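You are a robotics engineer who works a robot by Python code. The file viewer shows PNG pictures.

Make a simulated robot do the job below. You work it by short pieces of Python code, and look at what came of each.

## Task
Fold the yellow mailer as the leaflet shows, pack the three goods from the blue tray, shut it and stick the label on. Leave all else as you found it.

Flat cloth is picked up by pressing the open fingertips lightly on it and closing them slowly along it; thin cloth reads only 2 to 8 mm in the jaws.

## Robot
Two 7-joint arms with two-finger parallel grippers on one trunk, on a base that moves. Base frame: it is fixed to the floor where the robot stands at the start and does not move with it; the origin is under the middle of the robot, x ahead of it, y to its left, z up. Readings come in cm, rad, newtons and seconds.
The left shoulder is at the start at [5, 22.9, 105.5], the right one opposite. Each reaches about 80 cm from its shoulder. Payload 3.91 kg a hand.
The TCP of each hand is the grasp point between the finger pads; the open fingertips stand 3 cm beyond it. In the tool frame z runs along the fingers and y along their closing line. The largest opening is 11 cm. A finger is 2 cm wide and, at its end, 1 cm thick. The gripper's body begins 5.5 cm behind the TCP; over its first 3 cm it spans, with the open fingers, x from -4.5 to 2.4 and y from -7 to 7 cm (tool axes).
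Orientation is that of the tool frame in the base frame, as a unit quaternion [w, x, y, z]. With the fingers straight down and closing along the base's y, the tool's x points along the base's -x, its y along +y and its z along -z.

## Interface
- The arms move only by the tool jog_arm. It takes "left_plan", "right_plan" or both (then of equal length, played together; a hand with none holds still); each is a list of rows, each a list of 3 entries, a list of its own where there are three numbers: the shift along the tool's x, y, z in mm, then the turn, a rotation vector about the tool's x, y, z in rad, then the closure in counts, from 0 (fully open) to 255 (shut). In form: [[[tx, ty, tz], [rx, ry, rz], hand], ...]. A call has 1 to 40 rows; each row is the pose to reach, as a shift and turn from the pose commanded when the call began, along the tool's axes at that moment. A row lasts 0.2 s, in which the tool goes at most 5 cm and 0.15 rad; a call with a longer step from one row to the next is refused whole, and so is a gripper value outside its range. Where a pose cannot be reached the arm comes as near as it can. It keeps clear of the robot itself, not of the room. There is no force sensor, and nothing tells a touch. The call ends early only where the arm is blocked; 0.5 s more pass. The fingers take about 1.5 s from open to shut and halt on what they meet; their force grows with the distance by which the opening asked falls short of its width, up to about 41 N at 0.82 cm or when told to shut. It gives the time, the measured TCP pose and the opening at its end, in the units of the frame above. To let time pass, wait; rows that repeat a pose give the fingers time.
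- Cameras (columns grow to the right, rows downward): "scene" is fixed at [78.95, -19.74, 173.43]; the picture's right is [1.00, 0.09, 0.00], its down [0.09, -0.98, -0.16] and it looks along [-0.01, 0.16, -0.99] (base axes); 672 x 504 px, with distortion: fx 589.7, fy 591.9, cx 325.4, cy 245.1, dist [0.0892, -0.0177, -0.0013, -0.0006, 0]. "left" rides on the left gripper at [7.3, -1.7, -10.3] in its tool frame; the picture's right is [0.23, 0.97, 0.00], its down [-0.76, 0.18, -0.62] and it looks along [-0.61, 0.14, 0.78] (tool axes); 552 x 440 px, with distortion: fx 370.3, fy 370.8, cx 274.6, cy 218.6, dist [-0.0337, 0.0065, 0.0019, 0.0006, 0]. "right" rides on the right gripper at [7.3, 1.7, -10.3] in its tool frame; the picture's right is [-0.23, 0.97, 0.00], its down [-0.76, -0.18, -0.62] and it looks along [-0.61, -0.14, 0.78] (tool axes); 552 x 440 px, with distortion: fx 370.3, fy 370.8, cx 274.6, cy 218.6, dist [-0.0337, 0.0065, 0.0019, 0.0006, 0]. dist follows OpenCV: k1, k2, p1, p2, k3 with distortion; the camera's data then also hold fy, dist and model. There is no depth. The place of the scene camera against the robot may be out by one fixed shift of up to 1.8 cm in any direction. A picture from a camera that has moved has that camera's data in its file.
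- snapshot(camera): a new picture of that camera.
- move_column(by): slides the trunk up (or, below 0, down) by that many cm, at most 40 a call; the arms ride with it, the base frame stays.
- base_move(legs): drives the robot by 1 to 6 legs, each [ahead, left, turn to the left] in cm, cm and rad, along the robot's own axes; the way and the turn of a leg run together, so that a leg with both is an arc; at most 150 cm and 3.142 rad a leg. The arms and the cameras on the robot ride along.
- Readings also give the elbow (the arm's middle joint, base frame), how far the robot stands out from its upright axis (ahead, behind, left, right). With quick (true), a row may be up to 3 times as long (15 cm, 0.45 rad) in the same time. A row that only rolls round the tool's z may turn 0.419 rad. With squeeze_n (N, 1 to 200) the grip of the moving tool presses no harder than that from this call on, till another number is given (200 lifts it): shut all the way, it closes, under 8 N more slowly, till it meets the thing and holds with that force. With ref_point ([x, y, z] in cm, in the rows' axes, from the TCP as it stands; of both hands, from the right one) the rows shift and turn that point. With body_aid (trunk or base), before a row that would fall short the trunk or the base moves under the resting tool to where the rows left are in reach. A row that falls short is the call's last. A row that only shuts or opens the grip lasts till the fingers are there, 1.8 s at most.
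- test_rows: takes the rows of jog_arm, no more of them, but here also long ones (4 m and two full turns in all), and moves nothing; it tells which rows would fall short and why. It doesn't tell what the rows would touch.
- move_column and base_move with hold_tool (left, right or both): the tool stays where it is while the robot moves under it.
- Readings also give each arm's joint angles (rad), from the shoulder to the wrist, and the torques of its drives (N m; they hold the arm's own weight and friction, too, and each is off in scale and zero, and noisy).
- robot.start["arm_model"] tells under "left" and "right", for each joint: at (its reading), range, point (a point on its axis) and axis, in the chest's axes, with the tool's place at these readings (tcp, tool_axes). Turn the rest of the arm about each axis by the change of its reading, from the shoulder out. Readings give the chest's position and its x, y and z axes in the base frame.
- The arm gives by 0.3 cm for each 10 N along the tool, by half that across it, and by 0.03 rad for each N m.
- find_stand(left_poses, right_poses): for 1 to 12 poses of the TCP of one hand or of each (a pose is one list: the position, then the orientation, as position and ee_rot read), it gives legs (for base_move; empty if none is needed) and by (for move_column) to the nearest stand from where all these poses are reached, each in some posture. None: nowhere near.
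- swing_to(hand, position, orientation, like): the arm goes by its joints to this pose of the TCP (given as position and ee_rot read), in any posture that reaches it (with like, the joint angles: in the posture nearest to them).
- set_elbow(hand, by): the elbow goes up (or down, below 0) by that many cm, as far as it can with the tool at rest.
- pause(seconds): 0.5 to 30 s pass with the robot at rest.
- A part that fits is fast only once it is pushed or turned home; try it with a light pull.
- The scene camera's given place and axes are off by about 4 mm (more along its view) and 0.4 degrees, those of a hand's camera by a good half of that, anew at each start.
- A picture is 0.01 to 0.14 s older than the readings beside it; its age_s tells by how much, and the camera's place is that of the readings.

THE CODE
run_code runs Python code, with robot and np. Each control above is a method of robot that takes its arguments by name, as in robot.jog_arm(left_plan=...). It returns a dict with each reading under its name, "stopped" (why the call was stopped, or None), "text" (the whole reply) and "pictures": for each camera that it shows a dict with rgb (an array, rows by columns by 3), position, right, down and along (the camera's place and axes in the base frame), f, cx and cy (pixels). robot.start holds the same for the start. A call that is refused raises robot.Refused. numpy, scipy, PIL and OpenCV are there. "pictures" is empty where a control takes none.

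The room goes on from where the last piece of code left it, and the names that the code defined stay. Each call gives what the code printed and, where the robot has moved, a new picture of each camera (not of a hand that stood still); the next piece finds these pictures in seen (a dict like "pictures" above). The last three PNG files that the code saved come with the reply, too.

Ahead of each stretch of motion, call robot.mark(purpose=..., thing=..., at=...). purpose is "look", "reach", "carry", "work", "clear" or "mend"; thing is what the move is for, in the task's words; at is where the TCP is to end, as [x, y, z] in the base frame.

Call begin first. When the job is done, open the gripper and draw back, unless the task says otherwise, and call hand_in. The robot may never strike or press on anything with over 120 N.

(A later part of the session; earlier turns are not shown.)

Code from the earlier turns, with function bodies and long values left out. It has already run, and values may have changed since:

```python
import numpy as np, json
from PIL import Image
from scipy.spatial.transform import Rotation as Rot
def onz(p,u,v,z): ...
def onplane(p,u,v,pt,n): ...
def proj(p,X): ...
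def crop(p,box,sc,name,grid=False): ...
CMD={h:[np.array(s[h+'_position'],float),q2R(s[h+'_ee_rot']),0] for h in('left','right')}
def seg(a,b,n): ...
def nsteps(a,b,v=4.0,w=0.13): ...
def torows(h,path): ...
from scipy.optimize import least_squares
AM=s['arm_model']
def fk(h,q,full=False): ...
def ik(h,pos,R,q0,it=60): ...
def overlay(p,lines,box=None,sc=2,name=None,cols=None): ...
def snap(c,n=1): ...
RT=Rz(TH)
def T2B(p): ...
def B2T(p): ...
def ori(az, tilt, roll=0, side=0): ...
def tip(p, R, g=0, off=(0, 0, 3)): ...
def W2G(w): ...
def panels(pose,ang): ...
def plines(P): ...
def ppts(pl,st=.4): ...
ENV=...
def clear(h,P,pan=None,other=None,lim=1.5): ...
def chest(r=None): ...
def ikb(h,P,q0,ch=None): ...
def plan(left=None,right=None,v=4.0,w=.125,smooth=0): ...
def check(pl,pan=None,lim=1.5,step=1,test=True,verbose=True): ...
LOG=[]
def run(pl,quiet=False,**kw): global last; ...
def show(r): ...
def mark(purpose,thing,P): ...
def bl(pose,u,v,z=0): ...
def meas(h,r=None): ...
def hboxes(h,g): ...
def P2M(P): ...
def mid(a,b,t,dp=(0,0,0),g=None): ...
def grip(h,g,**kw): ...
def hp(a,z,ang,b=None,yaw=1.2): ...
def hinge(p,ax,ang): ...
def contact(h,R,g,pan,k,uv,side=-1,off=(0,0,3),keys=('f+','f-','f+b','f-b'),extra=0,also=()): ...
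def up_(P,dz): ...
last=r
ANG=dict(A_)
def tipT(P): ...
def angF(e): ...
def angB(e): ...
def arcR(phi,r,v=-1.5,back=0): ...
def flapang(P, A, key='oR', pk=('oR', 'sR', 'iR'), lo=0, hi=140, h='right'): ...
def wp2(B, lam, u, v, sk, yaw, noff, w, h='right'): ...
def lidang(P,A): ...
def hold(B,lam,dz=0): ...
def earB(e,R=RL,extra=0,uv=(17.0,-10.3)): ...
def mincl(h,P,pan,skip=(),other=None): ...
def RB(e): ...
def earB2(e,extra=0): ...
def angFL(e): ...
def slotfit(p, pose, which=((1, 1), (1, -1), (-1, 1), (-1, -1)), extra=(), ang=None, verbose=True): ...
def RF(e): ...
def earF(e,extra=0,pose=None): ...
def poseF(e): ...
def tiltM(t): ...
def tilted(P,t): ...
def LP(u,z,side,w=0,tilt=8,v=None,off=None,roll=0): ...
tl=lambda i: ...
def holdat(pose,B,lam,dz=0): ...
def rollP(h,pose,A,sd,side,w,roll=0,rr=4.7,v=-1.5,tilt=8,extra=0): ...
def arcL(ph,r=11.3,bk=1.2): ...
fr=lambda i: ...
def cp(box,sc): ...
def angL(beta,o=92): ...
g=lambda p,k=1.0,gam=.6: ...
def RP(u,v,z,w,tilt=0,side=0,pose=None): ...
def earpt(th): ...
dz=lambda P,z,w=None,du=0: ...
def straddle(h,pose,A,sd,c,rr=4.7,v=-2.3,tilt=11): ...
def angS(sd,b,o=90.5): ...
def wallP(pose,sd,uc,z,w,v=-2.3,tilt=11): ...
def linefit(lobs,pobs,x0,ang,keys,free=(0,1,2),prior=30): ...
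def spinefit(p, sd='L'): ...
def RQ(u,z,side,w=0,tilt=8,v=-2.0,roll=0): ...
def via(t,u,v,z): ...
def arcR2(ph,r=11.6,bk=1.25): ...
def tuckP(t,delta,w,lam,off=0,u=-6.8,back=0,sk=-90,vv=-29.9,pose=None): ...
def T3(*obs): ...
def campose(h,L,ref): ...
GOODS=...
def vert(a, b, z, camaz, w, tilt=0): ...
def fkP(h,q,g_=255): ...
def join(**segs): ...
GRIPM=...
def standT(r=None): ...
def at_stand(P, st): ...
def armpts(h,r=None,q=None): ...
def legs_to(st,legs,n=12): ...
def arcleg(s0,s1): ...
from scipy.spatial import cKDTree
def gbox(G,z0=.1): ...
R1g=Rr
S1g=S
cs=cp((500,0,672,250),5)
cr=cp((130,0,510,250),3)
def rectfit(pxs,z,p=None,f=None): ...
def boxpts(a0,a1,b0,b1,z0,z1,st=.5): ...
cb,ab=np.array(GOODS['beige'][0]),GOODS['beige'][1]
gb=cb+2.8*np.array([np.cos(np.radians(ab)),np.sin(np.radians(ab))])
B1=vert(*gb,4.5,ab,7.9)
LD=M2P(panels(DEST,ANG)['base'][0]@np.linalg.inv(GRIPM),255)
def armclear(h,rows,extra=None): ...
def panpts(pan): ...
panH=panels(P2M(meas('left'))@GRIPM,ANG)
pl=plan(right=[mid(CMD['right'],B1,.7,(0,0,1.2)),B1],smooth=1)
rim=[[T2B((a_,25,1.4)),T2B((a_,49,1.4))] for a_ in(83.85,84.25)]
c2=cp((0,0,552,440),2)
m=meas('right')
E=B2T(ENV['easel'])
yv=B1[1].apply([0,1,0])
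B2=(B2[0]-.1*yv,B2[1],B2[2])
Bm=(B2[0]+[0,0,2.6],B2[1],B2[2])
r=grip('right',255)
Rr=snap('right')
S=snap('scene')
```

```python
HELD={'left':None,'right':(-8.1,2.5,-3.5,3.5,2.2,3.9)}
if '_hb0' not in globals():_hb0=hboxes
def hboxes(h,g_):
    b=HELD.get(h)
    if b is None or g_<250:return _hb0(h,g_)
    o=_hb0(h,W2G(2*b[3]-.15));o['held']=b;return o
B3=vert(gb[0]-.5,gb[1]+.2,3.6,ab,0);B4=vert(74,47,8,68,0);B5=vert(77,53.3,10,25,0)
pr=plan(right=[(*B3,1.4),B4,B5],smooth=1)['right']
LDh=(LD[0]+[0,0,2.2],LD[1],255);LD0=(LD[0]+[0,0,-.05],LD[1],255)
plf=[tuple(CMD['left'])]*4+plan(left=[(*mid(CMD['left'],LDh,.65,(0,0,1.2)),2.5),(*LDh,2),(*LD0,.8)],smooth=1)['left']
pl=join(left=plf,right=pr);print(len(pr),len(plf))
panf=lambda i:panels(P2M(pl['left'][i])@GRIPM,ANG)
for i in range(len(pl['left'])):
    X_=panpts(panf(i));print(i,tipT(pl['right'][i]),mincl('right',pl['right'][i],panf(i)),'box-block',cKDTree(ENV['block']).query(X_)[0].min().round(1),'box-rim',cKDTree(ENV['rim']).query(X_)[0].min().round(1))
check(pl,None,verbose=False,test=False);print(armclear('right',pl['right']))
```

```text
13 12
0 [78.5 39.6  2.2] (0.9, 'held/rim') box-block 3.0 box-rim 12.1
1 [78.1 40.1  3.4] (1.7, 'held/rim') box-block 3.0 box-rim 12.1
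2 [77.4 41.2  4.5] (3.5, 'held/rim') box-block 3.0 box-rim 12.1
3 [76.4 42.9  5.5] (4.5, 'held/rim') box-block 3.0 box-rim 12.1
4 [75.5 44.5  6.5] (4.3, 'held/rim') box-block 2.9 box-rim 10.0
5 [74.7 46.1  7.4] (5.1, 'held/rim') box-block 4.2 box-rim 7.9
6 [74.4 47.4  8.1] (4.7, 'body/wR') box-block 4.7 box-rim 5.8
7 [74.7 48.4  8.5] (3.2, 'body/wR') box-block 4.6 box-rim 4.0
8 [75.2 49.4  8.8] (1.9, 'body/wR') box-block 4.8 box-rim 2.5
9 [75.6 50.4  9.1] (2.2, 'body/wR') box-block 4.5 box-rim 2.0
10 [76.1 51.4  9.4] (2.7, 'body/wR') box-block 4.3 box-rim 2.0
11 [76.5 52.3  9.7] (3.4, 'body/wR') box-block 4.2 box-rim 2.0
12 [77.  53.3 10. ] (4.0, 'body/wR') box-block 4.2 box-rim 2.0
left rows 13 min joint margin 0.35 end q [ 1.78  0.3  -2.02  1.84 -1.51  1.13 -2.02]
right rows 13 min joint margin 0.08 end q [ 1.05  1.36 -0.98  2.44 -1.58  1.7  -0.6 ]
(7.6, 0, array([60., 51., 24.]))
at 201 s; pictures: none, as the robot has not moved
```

```python
mark('carry','yellow mailer to the table, beige pack towards it',LD0)
r=run(pl)
L=snap('left',2);Rr=snap('right',2);S=snap('scene');pan=panels(P2M(meas('left'))@GRIPM,ANG)
tbl=[[T2B((60,60.2,-.3)),T2B((110,60.2,-.3)),T2B((110,20,-.3))]]
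overlay(g(L),plines(pan)+tbl,None,2,'l.png');overlay(g(Rr),plines(pan)+tbl,None,2,'r.png')
```

```text
t 203.7 stopped None chest [126.16, 74.41, 117.84]
left tipT [109.97  54.38   2.55] errT [0.   0.17 0.03] 0.007 w 0.89 q [ 1.78  0.31 -2.03  1.85 -1.51  1.13 -2.02] tau [9.6, 1.77, 7.43, -0.93, -0.08, -0.04, 0.07]
right tipT [76.95 53.35  9.89] errT [-0.05  0.06 -0.11] 0.005 w 6.86 q [ 1.04  1.35 -0.99  2.44 -1.6   1.7  -0.59] tau [6.93, 2.87, 3.59, 0.77, -0.09, -0.11, 0.01]
at 204 s; pictures: scene, right, left, l.png, r.png
```

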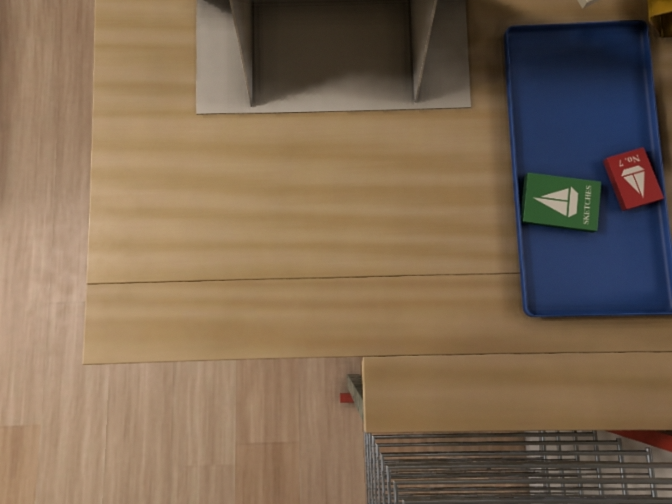

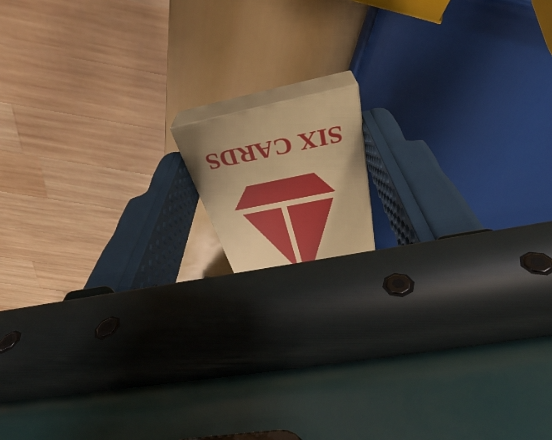

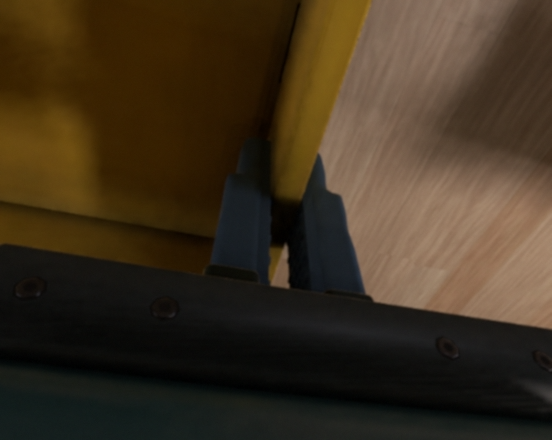

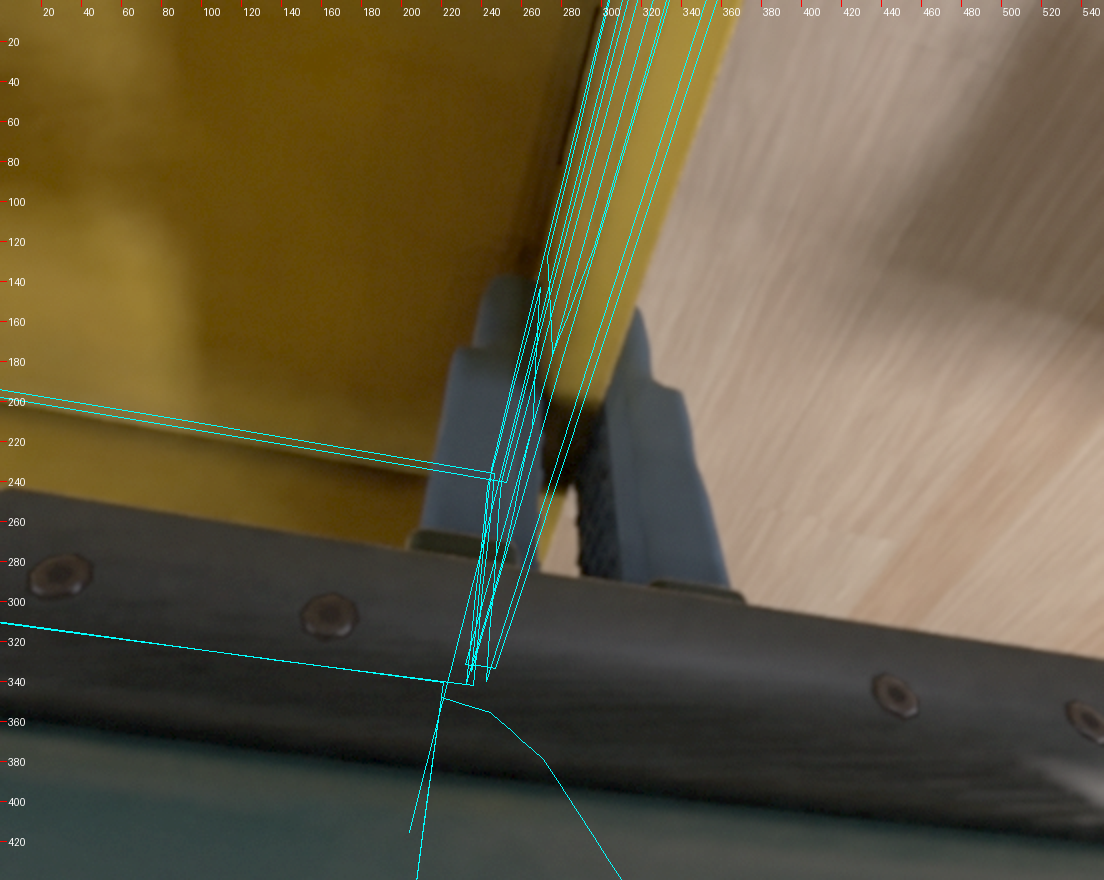

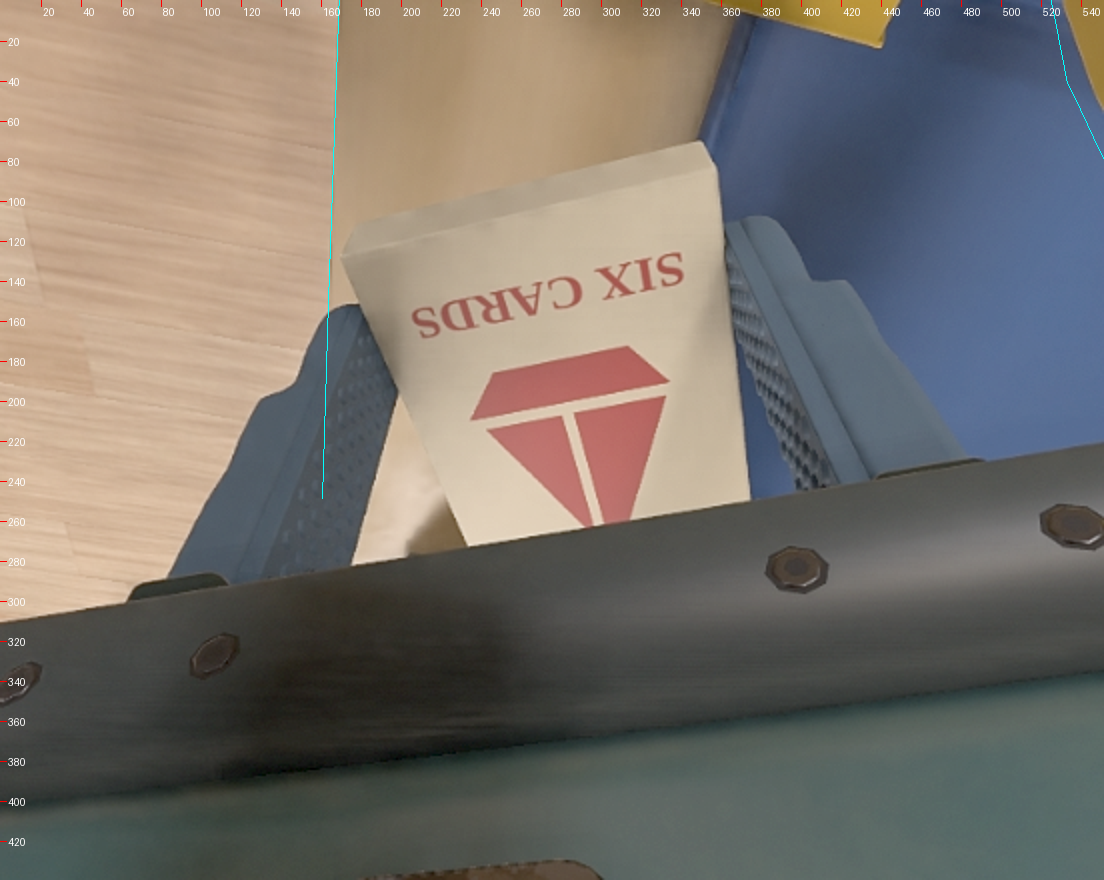

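```python
def heldfit(p,h,pxs,f,w_):
    # pxs: near top corners (y-, y+), near bottom corners (y-, y+)
    m=meas(h)
    def res(z):
        x_,y0,zt,zb=z;Q=np.array([[x_,y0-w_/2,zt],[x_,y0+w_/2,zt],[x_,y0-w_/2,zb],[x_,y0+w_/2,zb]]);return (proj(p,m[0]+m[1].apply(Q))-np.array([f(*q) for q in pxs])).ravel()
    so=least_squares(res,np.array([2.5,0,2.2,3.8]));print(so.x.round(2),so.fun.round(1));return so.x
hf=heldfit(Rr,'right',[(344,256),(718,167),(356,225),(703,141)],c2,7.0)
Mb=P2M(meas('left'))@GRIPM;ub=RT.inv().apply(Mb[:3,0]);POSE=(*B2T(Mb[:3,3])[:2].round(2),round(float(np.degrees(np.arctan2(ub[1],ub[0]))),2));print(POSE,B2T(Mb[:3,3]).round(2),ub.round(3))
pan=panels(POSE,ANG)
def inbox(u,v,z,w,camaz=0): return vert(*bl(POSE,u,v)[:2],z,camaz+POSE[2],w)
Lo=dz(CMD['left'],0,3.0);Lu=dz(CMD['left'],6.3,3.0);LPK=tip((124,62,14),ori(-85,8,0),W2G(3))
plf=[Lo,Lo]+plan(left=[(*Lu,2.2),LPK],smooth=1)['left'] 
B6=inbox(-12,1.2,10,0,6);B7=inbox(-1.2,1.1,9.6,0);B8=inbox(-.7,.4,3,0);B9=inbox(-.7,.2,.85,0)
pr=[tuple(CMD['right'])]*2+plan(right=[(*B6,3.3),(*B7,3.3),(*B8,2.6),(*B9,1)],smooth=1)['right']
pl=join(left=plf,right=pr);print(len(plf),len(pr))
check(pl,pan,lim=1.2,test=False)
```

```text
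[ 2.37 -0.15  2.33  3.75] [-1.1 -1.3 -0.2  0.9  0.7 -0.9  0.6  1.2]
(np.float64(98.28), np.float64(54.49), -0.2) [9.828e+01 5.449e+01 3.000e-02] [ 1.    -0.004 -0.004]
10 13
left 0 ['f-b/sL 1.1']
left 1 ['f-b/sL 1.1']
left 2 ['f+/eFL 0.8', 'f-/eFL 0.2', 'f+/eBL 0.8', 'f-/eBL 0.2', 'f+/oL 0.4', 'f-/oL 0.6', 'f+b/oL 1.1', 'f-b/oL 1.2', 'f+/sL 0.3', 'f-/sL 0.1', 'f+b/sL 1.2', 'f-b/sL 1.1', 'f+/iL 0.8', 'f-/iL 0.2', 'f-b/iL 1.0']
left 3 ['f-/eBL 1.1', 'f+/oL 0.9', 'f-/oL 1.1', 'f+/sL 0.8', 'f-/sL 0.6', 'f-/iL 0.7']
left rows 13 min joint margin 0.27 end q [ 2.11  0.94 -2.02  2.24 -1.44  1.3  -2.18]
right 11 ['held/base 0.9']
right 12 ['f+/base 0.8', 'f-/base 0.8', 'held/base -0.1']
right rows 13 min joint margin 0.07 end q [ 1.05  0.54 -1.31  2.07 -1.98  1.75  0.22]
at 204 s; pictures: none, as the robot has not moved
```

```python
Lo=dz(CMD['left'],0,3.0)
old=CMD['left'];CMD['left']=list(dz(old,5.6,3.0));rest=plan(left=[dz(old,8,3.0,du=1),LPK],smooth=1)['left'];CMD['left']=old
plf=[Lo,dz(old,.6,3.0),dz(old,3,3.0),dz(old,5.6,3.0)]+rest
pr=[tuple(CMD['right'])]*3+plan(right=[(*B6,3.3),(*B7,3.3),(*B8,2.6),(*B9,1)],smooth=1)['right']
pl=join(left=plf,right=pr);print(len(plf),len(pr))
ok=True
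for i in range(len(pl['left'])):
    c=clear('right',pl['right'][i],None,pl['left'][i],4);c=[x_ for x_ in c if 'hand' in x_]
    if c:print(i,c);ok=False
if ok:
    mark('carry','beige pack of cards into the mailer',B9)
    r=run(pl)
    L=snap('left',2);Rr=snap('right',2)
    overlay(g(L),plines(pan)+tbl,None,2,'l.png');overlay(g(Rr),plines(pan)+tbl,None,2,'r.png')
```

```text
9 14
t 207.6 stopped None chest [125.94, 74.47, 117.26]
left tipT [123.96  62.16  14.29] errT [-0.03  0.16  0.29] 0.006 w 2.95 q [ 2.11  0.95 -1.99  2.24 -1.42  1.33 -2.19] tau [6.9, -3.76, 6.84, -1.79, 0.05, 0.02, -0.11]
right tipT [97.58 54.8   1.37] errT [-0.02  0.12  0.52] 0.007 w 6.89 q [ 1.23  0.57 -1.48  2.08 -1.87  1.63  0.27] tau [9.41, -1.14, 3.22, 0.57, -0.83, -0.66, 0.09]
at 208 s; pictures: scene, right, left, l.png, r.png
```

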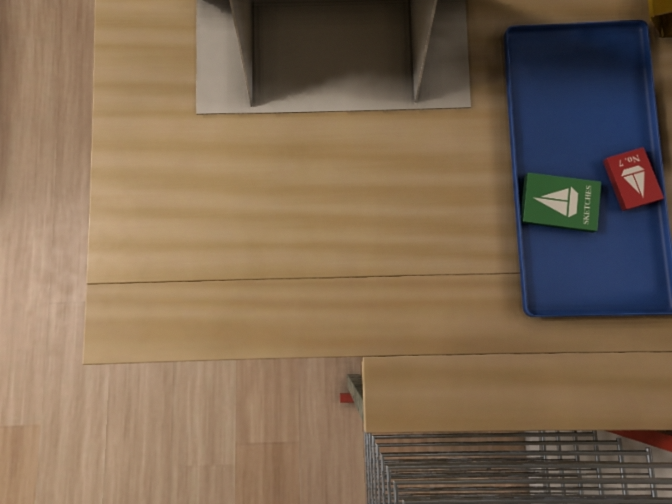

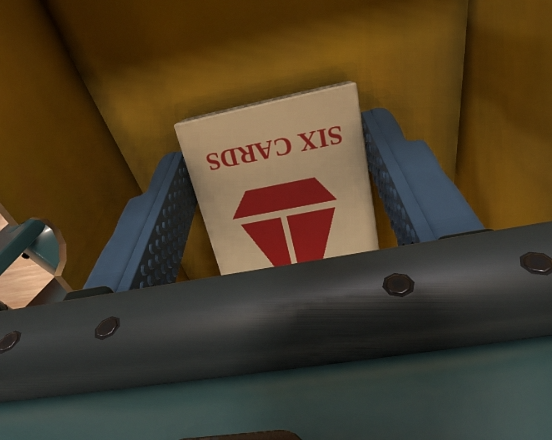

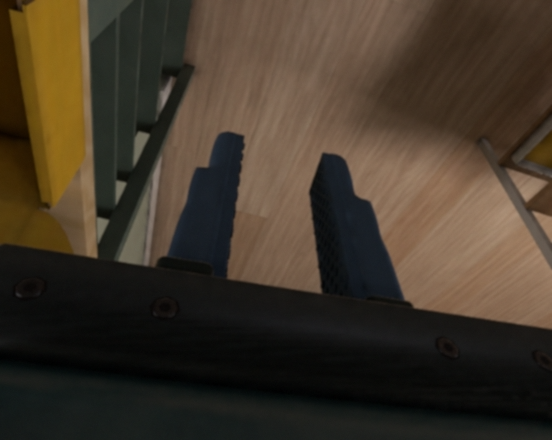

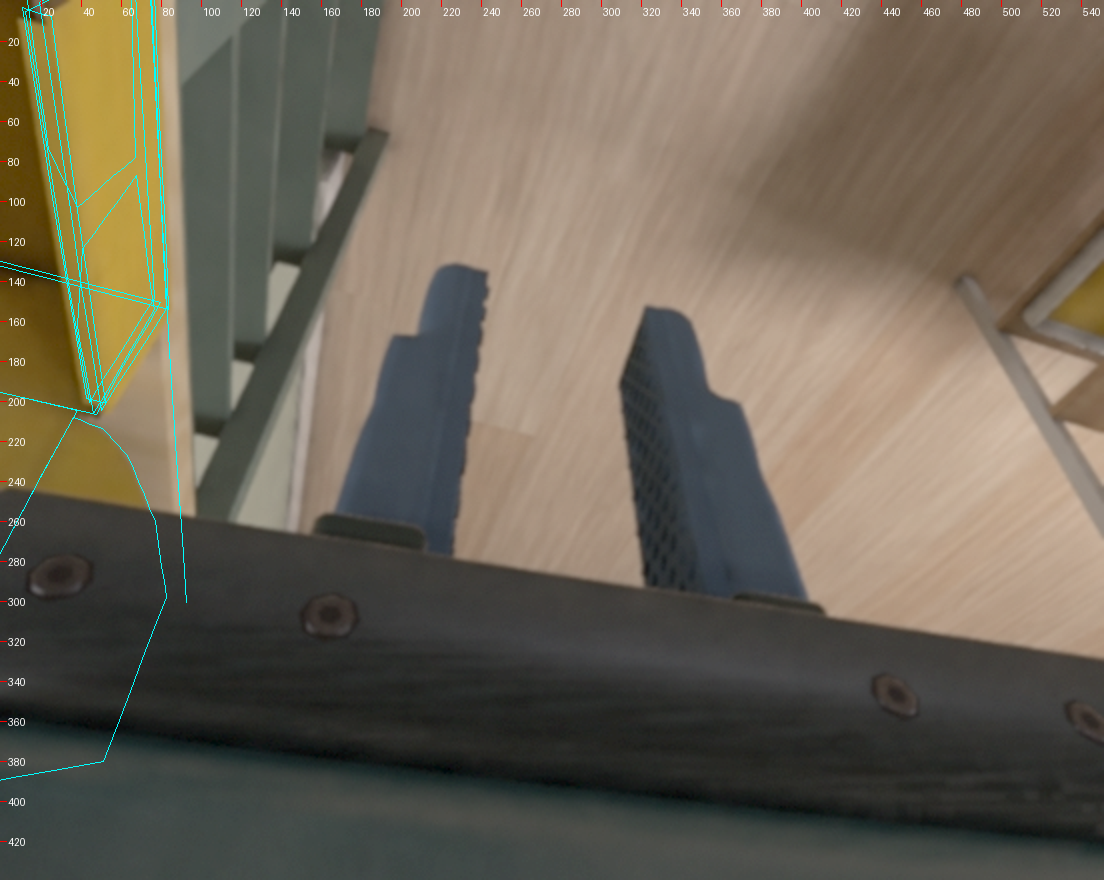

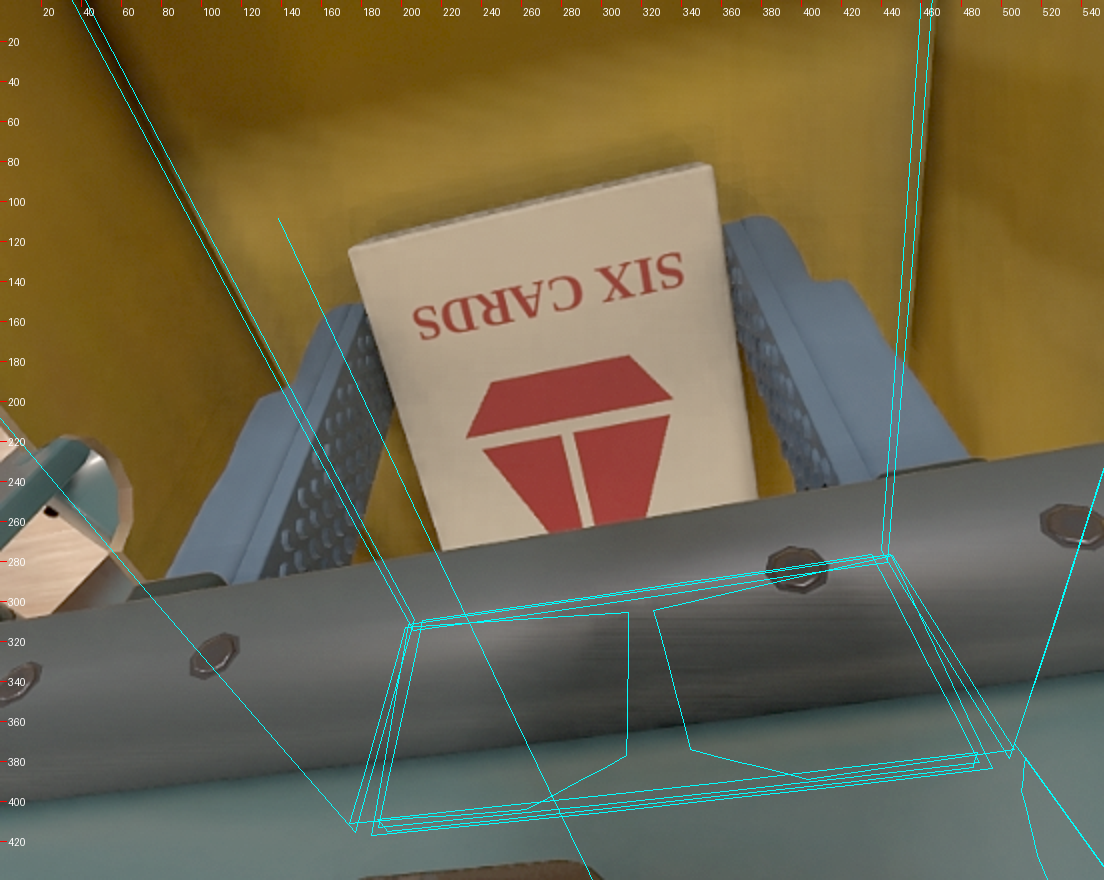

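```python
old_px=[(344,256),(718,167),(471,420),(669,381),(493,373),(628,347),(488,430),(666,396),(469,547),(750,500)]
new_px=[(349,252),(713,168),(467,437),(672,399),(492,383),(629,356),(483,450),(670,415),(443,550),(758,499)]
mo=meas('right',LOG[-2]);po=campose('right',LOG[-2],Rr);m=meas('right')
Q=np.array([mo[1].inv().apply(onplane(po,*c2(*p_),mo[0]+mo[1].apply([0,0,2.33]),mo[1].apply([0,0,1]))-mo[0]) for p_ in old_px[:8]])
def res(z):
    Y=Rot.from_rotvec(z[3:]).apply(Q-[0,0,2.6])+[0,0,2.6]+z[:3];return np.r_[(proj(Rr,m[0]+m[1].apply(Y))-np.array([c2(*p_) for p_ in new_px[:8]])).ravel(),z[[1,3,5]]*[3,30,30]]
so=least_squares(res,np.zeros(6));z=so.x;print(z[:3].round(2),np.degrees(z[3:]).round(1),np.abs(so.fun).max().round(1))
C=np.array([[2.4,0,2.33],[2.4,0,3.8],[-8.1,0,2.33],[-8.1,0,3.8]]);Y=Rot.from_rotvec(z[3:]).apply(C-[0,0,2.6])+[0,0,2.6]+z[:3];print(B2T(m[0]+m[1].apply(Y)).round(2))
for P in pl['right']:print(tipT(P),mincl('right',P,pan))
```

```text
[-0.11 -0.02 -0.14] [  0.3 -13.7   0.3] 0.9
[[99.86 54.81  1.62]
 [99.51 54.81  0.19]
 [89.64 54.86  4.06]
 [89.3  54.86  2.63]]
[77.  53.3 10. ] (3.7, 'body/wR')
[77.  53.3 10. ] (3.7, 'body/wR')
[77.  53.3 10. ] (3.7, 'body/wR')
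[80.2 54.1 10. ] (3.4, 'body/wR')
[83.3 54.9 10. ] (2.4, 'body/tuck')
[86.5 55.5 10. ] (1.9, 'body/tuck')
[89.8 55.7  9.9] (1.8, 'body/tuck')
[93.  55.6  9.7] (1.8, 'body/tuck')
[95.7 55.6  9.2] (1.9, 'held/iR')
[97.  55.4  7.5] (1.9, 'held/sR')
[97.4 55.1  5.2] (2.3, 'held/sR')
[97.5 54.9  3.1] (2.2, 'held/base')
[97.6 54.8  1.8] (0.9, 'held/base')
[97.6 54.7  0.8] (-0.1, 'held/base')
at 208 s; pictures: none, as the robot has not moved
```

```python
def rotabout(P,pt,axis,deg,g_=None):
    D=Rot.from_rotvec(np.array(axis)/np.linalg.norm(axis)*np.radians(deg));return (pt+D.apply(P[0]-pt),D*P[1],P[2] if g_ is None else g_)
piv=T2B((99.5,54.8,.1));Pc=(CMD['right'][0]+[0,0,.4],CMD['right'][1],255)
F1=rotabout(Pc,piv,RT.apply([0,-1,0]),11.5);print(tipT(F1),B2T(F1[0]-19*F1[1].apply([0,0,1])).round(1),mincl('right',F1,pan,skip=('base',)))
HELD['right']=None
cg,ag=GOODS['green'][:2];cr_,ar=GOODS['red'][:2]
def armsim(h,Ps,q0=None,dzc=0,extra=None):
    c,Rc=chest();c=c+[0,0,dzc];q=np.array(last[h+'_joint angles']) if q0 is None else q0;a=tuple(CMD[h]);rg=np.array(AM[h]['range'])
    Tr=cKDTree(ENV['easel']);Tb=cKDTree(extra) if extra is not None else None;out=[]
    for P in Ps:
        d1=d2=99;em=0;mm=9
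        for X_ in seg(a,P,nsteps(a,P,3,.1)):
            q,e=ikb(h,X_,q,(c,Rc));T,Ra_,pts,axs=fk(h,q,True);K=c+Rc.apply(pts[[1,3,5]]);Y=np.vstack([np.linspace(K[0],K[1],8),np.linspace(K[1],K[2],8)])
            d1=min(d1,Tr.query(Y)[0].min());em=max(em,e);mm=min(mm,np.minimum(q-rg[:,0],rg[:,1]-q).min())
            if Tb:d2=min(d2,Tb.query(Y)[0].min())
        a=P;print(tipT(P),'easel %.1f box %.1f err %.3f margin %.2f'%(d1,d2,em,mm),'elbow',B2T(K[1]).round(),q.round(2))
    return q
for dzc,tl_ in((0,0),(0,15),(9,0),(9,12)):
    print(dzc,tl_);armsim('right',[inbox(-3,1.2,11,8),vert(76,53,10,0,8.5),vert(71,43,9,-5,8.8,tl_/2),vert(*cg,5,ag,8.8,tl_),vert(*cg,.7,ag,8.8,tl_),vert(*cr_,5,ar-90,9.2,0),vert(*cr_,.7,ar-90,9.2,0)],dzc=dzc,extra=panpts(pan))
```

```text
[97.4 54.7  0.8] [93.  54.7 22.4] (2.2, 'body/lid')
0 0
[95.3 55.7 11. ] easel 10.4 box 5.2 err 0.000 margin 0.22 elbow [67. 48. 27.] [ 1.39  0.61 -1.31  2.19 -1.6   1.78  0.35]
[76. 53. 10.] easel 8.0 box 9.5 err 0.000 margin 0.09 elbow [47. 61. 30.] [ 1.28  1.41 -1.22  2.43 -1.55  1.65 -0.2 ]
[71. 43.  9.] easel 10.1 box 15.8 err 0.000 margin 0.17 elbow [47. 61. 30.] [ 1.26  1.41 -1.23  2.05 -1.6   1.62 -0.49]
[69.4 21.8  5. ] easel 3.3 box 16.9 err 0.000 margin 0.38 elbow [60. 50. 27.] [ 1.35  0.86 -1.27  0.92 -1.76  1.59 -1.01]
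[69.4 21.8  0.7] easel 4.3 box 19.6 err 0.002 margin 0.46 elbow [60. 50. 25.] [ 1.28  0.84 -1.28  0.88 -1.77  1.5  -1.03]
[80.1 24.9  5. ] easel 5.2 box 15.5 err 0.000 margin 0.40 elbow [62. 49. 26.] [ 1.35  0.77 -1.3   1.13 -1.76  1.61 -1.15]
[80.1 24.9  0.7] easel 7.5 box 13.9 err 0.002 margin 0.44 elbow [63. 49. 25.] [ 1.28  0.75 -1.32  1.1  -1.78  1.52 -1.17]
0 15
[95.3 55.7 11. ] easel 10.4 box 5.2 err 0.000 margin 0.22 elbow [67. 48. 27.] [ 1.39  0.61 -1.31  2.19 -1.6   1.78  0.35]
[76. 53. 10.] easel 8.0 box 9.5 err 0.000 margin 0.09 elbow [47. 61. 30.] [ 1.28  1.41 -1.22  2.43 -1.55  1.65 -0.2 ]
[71. 43.  9.] easel 10.3 box 14.8 err 0.000 margin 0.18 elbow [49. 59. 29.] [ 1.28  1.32 -1.25  2.05 -1.67  1.76 -0.42]
[69.4 21.8  5. ] easel 5.2 box 14.9 err 0.000 margin 0.23 elbow [64. 49. 27.] [ 1.39  0.73 -1.35  0.84 -1.95  1.71 -0.96]
[69.4 21.8  0.7] easel 7.6 box 16.0 err 0.002 margin 0.34 elbow [64. 49. 25.] [ 1.32  0.71 -1.36  0.8  -1.95  1.62 -0.96]
[80.1 24.9  5. ] easel 7.3 box 15.4 err 0.002 margin 0.38 elbow [62. 49. 26.] [ 1.33  0.76 -1.26  1.13 -1.79  1.62 -1.15]
[80.1 24.9  0.7] easel 7.5 box 13.8 err 0.002 margin 0.43 elbow [63. 49. 24.] [ 1.26  0.75 -1.28  1.1  -1.81  1.54 -1.17]
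9 0
[95.3 55.7 11. ] easel 12.1 box 5.7 err 0.000 margin 0.35 elbow [66. 49. 31.] [ 1.23  0.63 -1.46  2.16 -1.85  1.64  0.3 ]
[76. 53. 10.] easel 11.2 box 10.1 err 0.000 margin 0.13 elbow [47. 61. 37.] [ 1.15  1.38 -1.46  2.38 -1.84  1.42 -0.2 ]
[71. 43.  9.] easel 11.2 box 15.8 err 0.000 margin 0.22 elbow [47. 61. 37.] [ 1.18  1.38 -1.44  2.01 -1.75  1.37 -0.49]
[69.4 21.8  5. ] easel 6.5 box 16.9 err 0.001 margin 0.62 elbow [61. 50. 33.] [ 1.26  0.8  -1.41  0.8  -1.68  1.37 -1.06]
[69.4 21.8  0.7] easel 7.1 box 19.7 err 0.000 margin 0.64 elbow [63. 50. 31.] [ 1.19  0.73 -1.41  0.68 -1.67  1.29 -1.12]
[80.1 24.9  5. ] easel 7.6 box 16.9 err 0.000 margin 0.62 elbow [63. 49. 33.] [ 1.27  0.72 -1.45  1.03 -1.72  1.39 -1.18]
[80.1 24.9  0.7] easel 10.4 box 14.6 err 0.000 margin 0.66 elbow [65. 49. 31.] [ 1.2   0.67 -1.46  0.94 -1.73  1.3  -1.22]
9 12
[95.3 55.7 11. ] easel 12.1 box 5.7 err 0.000 margin 0.35 elbow [66. 49. 31.] [ 1.23  0.63 -1.46  2.16 -1.85  1.64  0.3 ]
[76. 53. 10.] easel 11.2 box 10.1 err 0.000 margin 0.13 elbow [47. 61. 37.] [ 1.15  1.38 -1.46  2.38 -1.84  1.42 -0.2 ]
[71. 43.  9.] easel 11.9 box 15.1 err 0.000 margin 0.22 elbow [49. 59. 37.] [ 1.19  1.32 -1.45  2.   -1.8   1.49 -0.42]
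[69.4 21.8  5. ] easel 7.8 box 15.3 err 0.001 margin 0.50 elbow [65. 49. 33.] [ 1.28  0.69 -1.46  0.73 -1.84  1.47 -0.99]
[69.4 21.8  0.7] easel 10.4 box 16.7 err 0.000 margin 0.54 elbow [67. 49. 31.] [ 1.22  0.61 -1.46  0.58 -1.84  1.38 -1.04]
[80.1 24.9  5. ] easel 10.0 box 16.8 err 0.000 margin 0.61 elbow [63. 49. 32.] [ 1.24  0.72 -1.41  1.03 -1.75  1.4  -1.19]
[80.1 24.9  0.7] easel 10.3 box 14.5 err 0.000 margin 0.65 elbow [65. 49. 31.] [ 1.18  0.67 -1.42  0.94 -1.76  1.32 -1.22]
at 208 s; pictures: none, as the robot has not moved
```

```python
def swivel(h,q,dzE):
    q=np.array(q,float);T0,R0_,p0,_=fk(h,q,True);rg=np.array(AM[h]['range'])
    for it in range(200):
        T,Ra_,pts,axs=fk(h,q,True);dzz=p0[3][2]+dzE-pts[3][2]
        if abs(dzz)<.2:break
        J=np.vstack([np.cross(axs,T-pts).T/30,axs.T]);n_=np.linalg.svd(J)[2][-1];ez=np.cross(axs[:3],pts[3]-pts[:3])[:,2]@n_[:3]
        q,_=ik(h,T0,Rot.from_matrix(R0_),q+n_*np.sign(ez*dzz)*.02)
    return q
q1=swivel('right',last['right_joint angles'],15);print(q1.round(2),B2T(last['right_elbow']).round())
armsim('right',[inbox(-3,1.2,11,8),vert(76,53,10,0,8.5),vert(71,43,9,-5,8.8),vert(*cg,5,ag,8.8),vert(*cg,.7,ag,8.8),vert(*cr_,5,ar-90,9.2,0),vert(*cr_,.7,ar-90,9.2,0)],q0=q1,extra=panpts(pan))
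F1=(F1[0]+[0,0,.08],F1[1],255)
mark('carry','beige pack of cards laid flat in the mailer',F1)
r=run({'right':[mid(CMD['right'],F1,.5),F1]},quiet=True)
r=grip('right',W2G(8.0));show(r)
Rr=snap('right',2);overlay(g(Rr),plines(pan),None,2,'r.png')
```

```text
[ 1.82  0.45 -2.11  2.08 -1.58  1.09  0.36] [68. 49. 22.]
[95.3 55.7 11. ] easel 18.8 box 6.3 err 0.000 margin 0.32 elbow [67. 50. 42.] [ 2.03  0.57 -1.98  2.19 -1.33  1.24  0.29]
[76. 53. 10.] easel 17.4 box 10.3 err 0.000 margin 0.09 elbow [47. 61. 34.] [ 2.2   1.38 -2.19  2.43 -1.5   1.49 -0.21]
[71. 43.  9.] easel 10.7 box 15.8 err 0.000 margin 0.17 elbow [47. 61. 34.] [ 2.16  1.39 -2.22  2.05 -1.51  1.47 -0.49]
[69.4 21.8  5. ] easel 7.3 box 16.9 err 0.000 margin 0.34 elbow [61. 50. 34.] [ 1.76  0.82 -2.15  0.92 -1.19  1.31 -1.04]
[69.4 21.8  0.7] easel 6.3 box 20.8 err 0.002 margin 0.41 elbow [61. 49. 32.] [ 1.67  0.8  -2.15  0.89 -1.18  1.23 -1.06]
[80.1 24.9  5. ] easel 7.3 box 17.7 err 0.000 margin 0.41 elbow [64. 49. 35.] [ 1.78  0.72 -2.13  1.13 -1.24  1.28 -1.18]
[80.1 24.9  0.7] easel 10.5 box 15.6 err 0.002 margin 0.43 elbow [64. 48. 33.] [ 1.7   0.7  -2.14  1.1  -1.25  1.2  -1.18]
t 208.9 stopped None chest [125.97, 74.42, 117.25]
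left tipT [123.97  62.11  14.28] errT [-0.02  0.11  0.28] 0.005 w 2.95 q [ 2.11  0.95 -1.98  2.24 -1.42  1.33 -2.19] tau [6.49, -3.64, 7.11, -2.15, -0.08, 0.03, -0.05]
right tipT [97.31 54.77  0.81] errT [-0.08  0.09 -0.11] 0.006 w 7.96 q [ 1.16  0.72 -1.43  2.19 -1.95  1.44  0.23] tau [11.44, -0.52, 4.79, 2.4, -0.06, -0.18, 0.01]
at 209 s; pictures: scene, right, r.png
```

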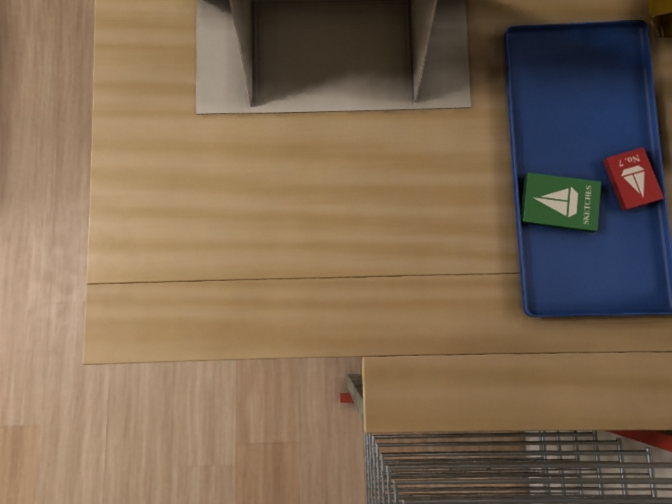

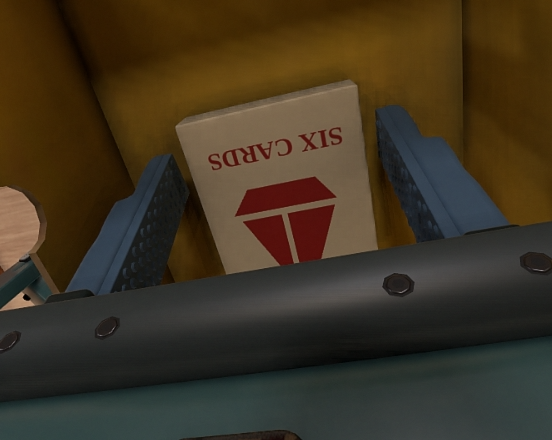

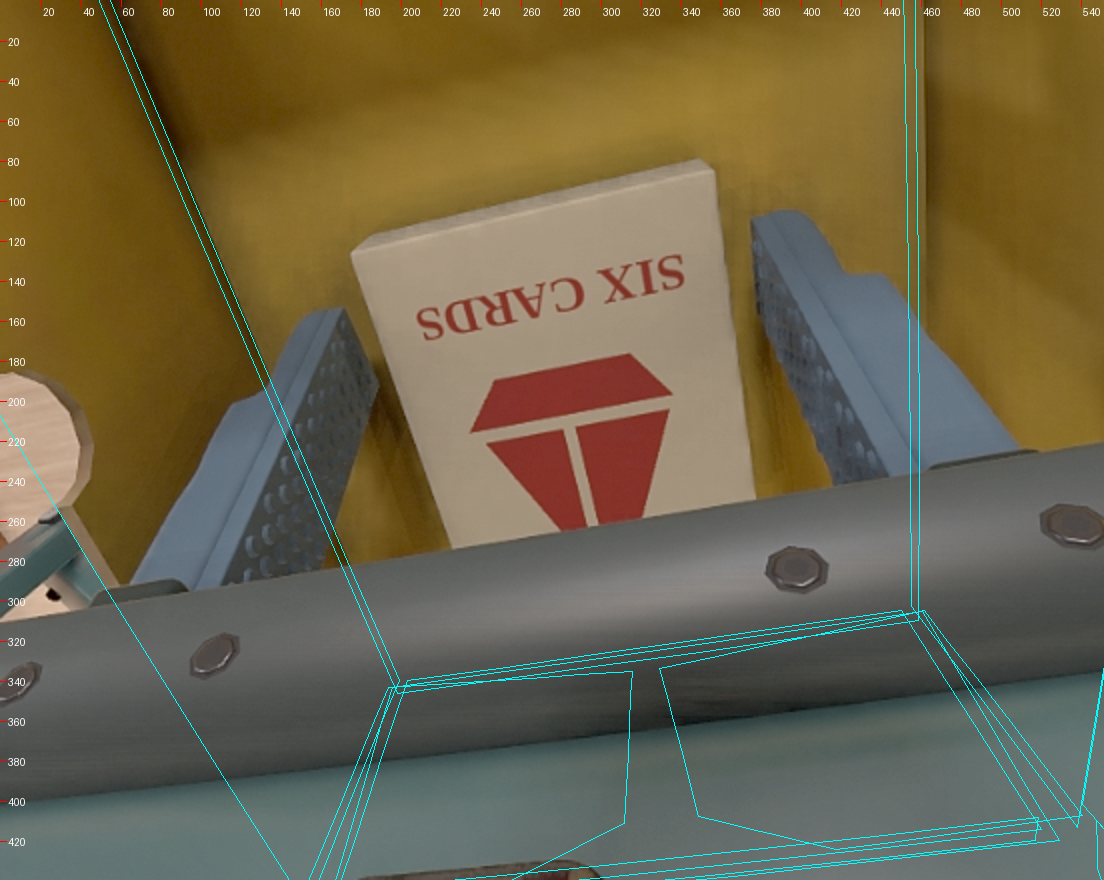

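```python
print([B2T(onz(Rr,*c2(*p_),86.3+1.5)).round(1) for p_ in[(352,254),(715,171)]])
G1=inbox(-1.5,1.0,8.2,8.4);G1=(G1[0],mid(CMD['right'],G1,.6)[1],G1[2]);G2=inbox(-9,1.4,11,8.6);G3=vert(76,53,10.5,0,8.8,2);G4=vert(72,42,9,-5,9,12)
G5=vert(*cg,4.5,ag,9,20);G6=vert(*cg,.85,ag,9,20)
for dE in(0,10,18):
    print(dE);armsim('right',[G1,G2,G3,G4,G5,G6],q0=swivel('right',last['right_joint angles'],dE),extra=panpts(pan))
pl=plan(right=[G1,G2,G3,G4,G5],smooth=1)
print([mincl('right',P,pan) for P in pl['right']])
```

```text
[array([99.2, 58.2,  1.5]), array([99.2, 51.2,  1.5])]
0
[97.  55.5  8.2] easel 7.9 box 6.1 err 0.000 margin 0.32 elbow [67. 48. 25.] [ 1.33  0.62 -1.35  2.19 -1.71  1.67  0.32]
[89.3 55.9 11. ] easel 8.0 box 8.5 err 0.000 margin 0.17 elbow [60. 50. 27.] [ 1.38  0.84 -1.28  2.34 -1.56  1.76  0.28]
[76.  53.  10.5] easel 9.2 box 11.2 err 0.000 margin 0.09 elbow [48. 60. 30.] [ 1.31  1.37 -1.23  2.42 -1.54  1.7  -0.17]
[72. 42.  9.] easel 9.9 box 13.6 err 0.000 margin 0.17 elbow [51. 57. 28.] [ 1.32  1.23 -1.29  2.   -1.71  1.84 -0.38]
[69.4 21.8  4.5] easel 5.8 box 13.9 err 0.001 margin 0.17 elbow [65. 48. 27.] [ 1.4   0.68 -1.41  0.8  -1.99  1.72 -0.95]
[69.4 21.8  0.8] easel 9.0 box 14.8 err 0.001 margin 0.32 elbow [66. 48. 25.] [ 1.34  0.66 -1.41  0.76 -1.99  1.65 -0.95]
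10
[97.  55.5  8.2] easel 11.9 box 6.0 err 0.000 margin 0.32 elbow [67. 48. 36.] [ 1.78  0.62 -1.82  2.19 -1.53  1.29  0.34]
[89.3 55.9 11. ] easel 14.1 box 9.5 err 0.000 margin 0.17 elbow [60. 50. 37.] [ 1.88  0.84 -1.82  2.34 -1.43  1.42  0.26]
[76.  53.  10.5] easel 14.9 box 11.2 err 0.000 margin 0.09 elbow [48. 60. 33.] [ 1.94  1.38 -1.9   2.42 -1.5   1.58 -0.18]
[72. 42.  9.] easel 11.5 box 13.6 err 0.000 margin 0.19 elbow [51. 57. 34.] [ 1.89  1.22 -1.95  2.   -1.58  1.64 -0.37]
[69.4 21.8  4.5] easel 8.5 box 13.9 err 0.001 margin 0.38 elbow [66. 48. 32.] [ 1.63  0.66 -1.98  0.8  -1.55  1.54 -0.92]
[69.4 21.8  0.8] easel 10.2 box 15.9 err 0.001 margin 0.49 elbow [66. 48. 30.] [ 1.55  0.64 -1.98  0.76 -1.55  1.48 -0.92]
18
[97.  55.5  8.2] easel 19.7 box 6.4 err 0.000 margin 0.32 elbow [69. 50. 44.] [ 2.09  0.5  -2.15  2.19 -1.37  1.    0.3 ]
[89.3 55.9 11. ] easel 22.2 box 9.7 err 0.000 margin 0.17 elbow [62. 52. 45.] [ 2.24  0.72 -2.2   2.34 -1.3   1.14  0.2 ]
[76.  53.  10.5] easel 18.2 box 11.2 err 0.000 margin 0.09 elbow [48. 61. 37.] [ 2.44  1.29 -2.44  2.42 -1.45  1.43 -0.19]
[72. 42.  9.] easel 13.4 box 13.6 err 0.000 margin 0.09 elbow [52. 57. 40.] [ 2.3   1.09 -2.47  2.   -1.45  1.43 -0.38]
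[69.4 21.8  4.5] easel 11.9 box 13.9 err 0.001 margin 0.10 elbow [67. 48. 34.] [ 1.76  0.59 -2.37  0.8  -1.24  1.41 -0.94]
[69.4 21.8  0.8] easel 12.2 box 16.2 err 0.001 margin 0.20 elbow [68. 47. 32.] [ 1.67  0.57 -2.36  0.76 -1.24  1.36 -0.94]
[(1.8, 'f-b/F'), (2.0, 'f-/F'), (2.0, 'body/tuck'), (1.5, 'body/tuck'), (1.4, 'body/tuck'), (2.7, 'cam/tuck'), (1.8, 'cam/tuck'), (1.6, 'cam/tuck'), (0.9, 'cam/wR'), (1.1, 'cam/wR'), (4.1, 'rear/wR'), (5.1, 'body/wR'), (7.6, 'body/wR'), (7.4, 'f+/rim'), (6.4, 'f+/rim'), (5.5, 'f+/rim')]
at 209 s; pictures: none, as the robot has not moved
```

```python
G1=inbox(-1.5,1.3,8.4,8.3);G1=(G1[0],mid(CMD['right'],G1,.7)[1],G1[2]);G2=inbox(-8,2.6,11,8.5);G2b=vert(80,55.5,11.5,0,8.7,0);G3=vert(74,50,12,-2,8.8,0);G4=vert(71,40,11,-5,9,8)
pl=plan(right=[(*G1,3),G2,G2b,G3,G4,G5],smooth=1)
cl=[mincl('right',P,pan) for P in pl['right']];print(cl)
mark('reach','green pack',G6)
r=robot.set_elbow(hand='right',by=15);last=r;LOG.append({k:v for k,v in r.items() if k!='pictures'});show(r);print(B2T(r['right_elbow']).round(1))
armsim('right',[G1,G2,G2b,G3,G4,G5,G6],extra=panpts(pan))
print(robot.test_rows(right_plan=torows('right',pl['right']))['text'])
```

```text
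[(1.5, 'f-b/F'), (1.6, 'f-/F'), (2.4, 'f-/F'), (2.5, 'body/tuck'), (2.4, 'body/tuck'), (2.9, 'body/tuck'), (3.6, 'cam/tuck'), (2.2, 'cam/tuck'), (3.0, 'cam/tuck'), (4.1, 'cam/wR'), (3.8, 'cam/wR'), (6.0, 'cam/wR'), (6.8, 'body/wR'), (8.6, 'body/wR'), (7.8, 'f+/rim'), (6.6, 'f+/rim'), (5.5, 'f+/rim')]
t 210.4 stopped None chest [126.05, 74.44, 117.51]
left tipT [123.99  62.14  14.24] errT [-0.01  0.13  0.24] 0.005 w 2.95 q [ 2.11  0.95 -2.    2.24 -1.42  1.32 -2.19] tau [7.51, -2.44, 7.36, -1.9, 0.03, 0.1, -0.11]
right tipT [97.43 54.79  0.93] errT [0.04 0.11 0.01] 0.006 w 7.96 q [ 1.82  0.6  -2.16  2.19 -1.76  0.9   0.4 ] tau [12.44, -1.07, 4.79, 1.24, 0.04, -0.1, 0.0]
[67.2 48.1 36.4]
[97.  55.8  8.4] easel 17.0 box 6.3 err 0.000 margin 0.32 elbow [69. 49. 42.] [ 1.99  0.54 -2.04  2.19 -1.42  1.11  0.33]
[90.3 57.1 11. ] easel 19.9 box 10.3 err 0.000 margin 0.16 elbow [63. 51. 43.] [ 2.11  0.73 -2.06  2.36 -1.36  1.22  0.29]
[80.  55.5 11.5] easel 19.1 box 12.0 err 0.000 margin 0.03 elbow [50. 58. 38.] [ 2.24  1.2  -2.19  2.48 -1.42  1.4  -0.01]
[74. 50. 12.] easel 16.5 box 15.2 err 0.000 margin 0.08 elbow [47. 62. 34.] [ 2.3   1.42 -2.23  2.32 -1.46  1.55 -0.32]
[71. 40. 11.] easel 12.1 box 16.9 err 0.000 margin 0.29 elbow [50. 58. 38.] [ 2.2   1.2  -2.27  1.92 -1.47  1.52 -0.49]
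[69.4 21.8  4.5] easel 10.7 box 17.0 err 0.001 margin 0.28 elbow [67. 48. 34.] [ 1.72  0.61 -2.25  0.8  -1.34  1.45 -0.93]
[69.4 21.8  0.8] easel 11.6 box 16.1 err 0.001 margin 0.31 elbow [68. 47. 32.] [ 1.63  0.59 -2.25  0.75 -1.34  1.39 -0.93]
every row is in reach
at 210 s; pictures: scene
```

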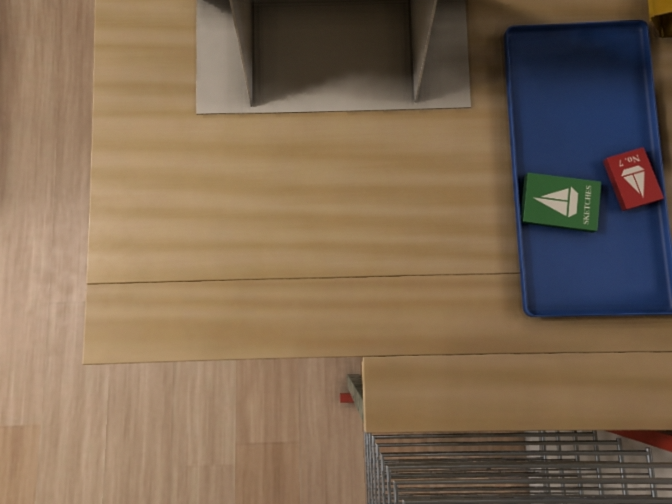

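```python
G2=inbox(-8,2.2,11,8.5);G2b=vert(80,54,11.5,0,8.7,0);G3=vert(74,49,12,-2,8.8,0);G4=vert(71,39,10.5,-5,9,8)
G5=vert(*cg,4.2,ag,9,15);G6=vert(*cg,.9,ag,8.8,15)
pl=plan(right=[(*G1,3),G2,G2b,G3,G4,G5,(*G6,1.4)],smooth=1)
cl=[mincl('right',P,pan) for P in pl['right']];print(cl)
import io,contextlib
buf=io.StringIO()
with contextlib.redirect_stdout(buf):armsim('right',[G1,G2,G2b,G3,G4,G5,G6],extra=panpts(pan))
print(buf.getvalue());ea=min(float(l.split('easel ')[1].split()[0]) for l in buf.getvalue().splitlines())
if ea>8.5 and min(c[0] for c in cl)>1.2:
    r=run(pl);print(B2T(r['right_elbow']).round(1))
    Rr=snap('right',2);S=snap('scene');overlay(g(Rr),gbox(GOODS['green']),None,2,'r.png')
```

```text
[(1.5, 'f-b/F'), (1.6, 'f-/F'), (2.5, 'f-/F'), (2.2, 'body/tuck'), (1.7, 'body/tuck'), (2.3, 'body/tuck'), (2.2, 'cam/tuck'), (1.2, 'cam/tuck'), (3.2, 'cam/tuck'), (3.9, 'cam/wR'), (4.2, 'cam/wR'), (6.4, 'body/wR'), (7.5, 'body/wR'), (9, ''), (7.1, 'f+/rim'), (5.9, 'f+/rim'), (5.0, 'f+/rim'), (4.4, 'f+/rim'), (4.3, 'f+/rim')]
[97.  55.8  8.4] easel 17.0 box 6.3 err 0.000 margin 0.32 elbow [69. 49. 42.] [ 1.99  0.54 -2.04  2.19 -1.42  1.11  0.33]
[90.3 56.7 11. ] easel 19.9 box 10.2 err 0.000 margin 0.17 elbow [62. 51. 43.] [ 2.11  0.73 -2.06  2.35 -1.36  1.22  0.27]
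[80.  54.  11.5] easel 18.6 box 11.6 err 0.000 margin 0.08 elbow [51. 58. 38.] [ 2.23  1.19 -2.19  2.43 -1.42  1.4  -0.06]
[74. 49. 12.] easel 16.0 box 14.7 err 0.000 margin 0.12 elbow [47. 62. 35.] [ 2.29  1.41 -2.23  2.28 -1.45  1.54 -0.34]
[71.  39.  10.5] easel 11.6 box 16.7 err 0.000 margin 0.29 elbow [51. 57. 38.] [ 2.17  1.18 -2.27  1.88 -1.47  1.5  -0.51]
[69.4 21.8  4.2] easel 10.1 box 17.2 err 0.000 margin 0.29 elbow [65. 48. 34.] [ 1.73  0.67 -2.23  0.84 -1.31  1.4  -0.95]
[69.4 21.8  0.9] easel 10.3 box 17.4 err 0.001 margin 0.34 elbow [66. 48. 32.] [ 1.65  0.65 -2.23  0.8  -1.3   1.35 -0.95]
at 210 s; pictures: none, as the robot has not moved
```

```python
G2b=vert(79,54.8,11.5,2,8.7,0);G3=vert(73,49.5,11.7,0,8.8,0)
pl=plan(right=[(*G1,3),G2,G2b,G3,G4,G5,(*G6,1.4)],smooth=1)
cl=[mincl('right',P,pan) for P in pl['right']];print(cl)
if min(c[0] for c in cl)>1.3:
    r=run(pl);print(B2T(r['right_elbow']).round(1))
    Rr=snap('right',2);S=snap('scene');overlay(g(Rr),gbox(GOODS['green']),None,2,'r.png')
```

```text
[(1.5, 'f-b/F'), (1.6, 'f-/F'), (2.6, 'f-/F'), (2.2, 'body/tuck'), (1.9, 'body/tuck'), (2.9, 'body/tuck'), (3.3, 'cam/tuck'), (2.4, 'cam/tuck'), (3.8, 'cam/tuck'), (4.0, 'cam/wR'), (3.9, 'cam/wR'), (6.5, 'body/wR'), (7.3, 'body/wR'), (9, ''), (7.2, 'f+/rim'), (6.0, 'f+/rim'), (5.0, 'f+/rim'), (4.4, 'f+/rim'), (4.3, 'f+/rim')]
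t 214.8 stopped None chest [126.08, 74.5, 117.55]
left tipT [123.99  62.12  14.28] errT [-0.01  0.11  0.28] 0.005 w 2.95 q [ 2.11  0.95 -2.    2.24 -1.43  1.32 -2.19] tau [6.81, -2.65, 6.91, -2.02, -0.05, -0.02, -0.03]
right tipT [69.42 21.76  0.81] errT [ 0.   -0.   -0.09] 0.004 w 8.77 q [ 1.6   0.67 -2.08  0.79 -1.42  1.4  -0.94] tau [17.14, -1.49, 3.28, -1.65, -0.24, 0.05, 0.09]
[65.4 47.8 30.8]
at 215 s; pictures: scene, right, r.png
```

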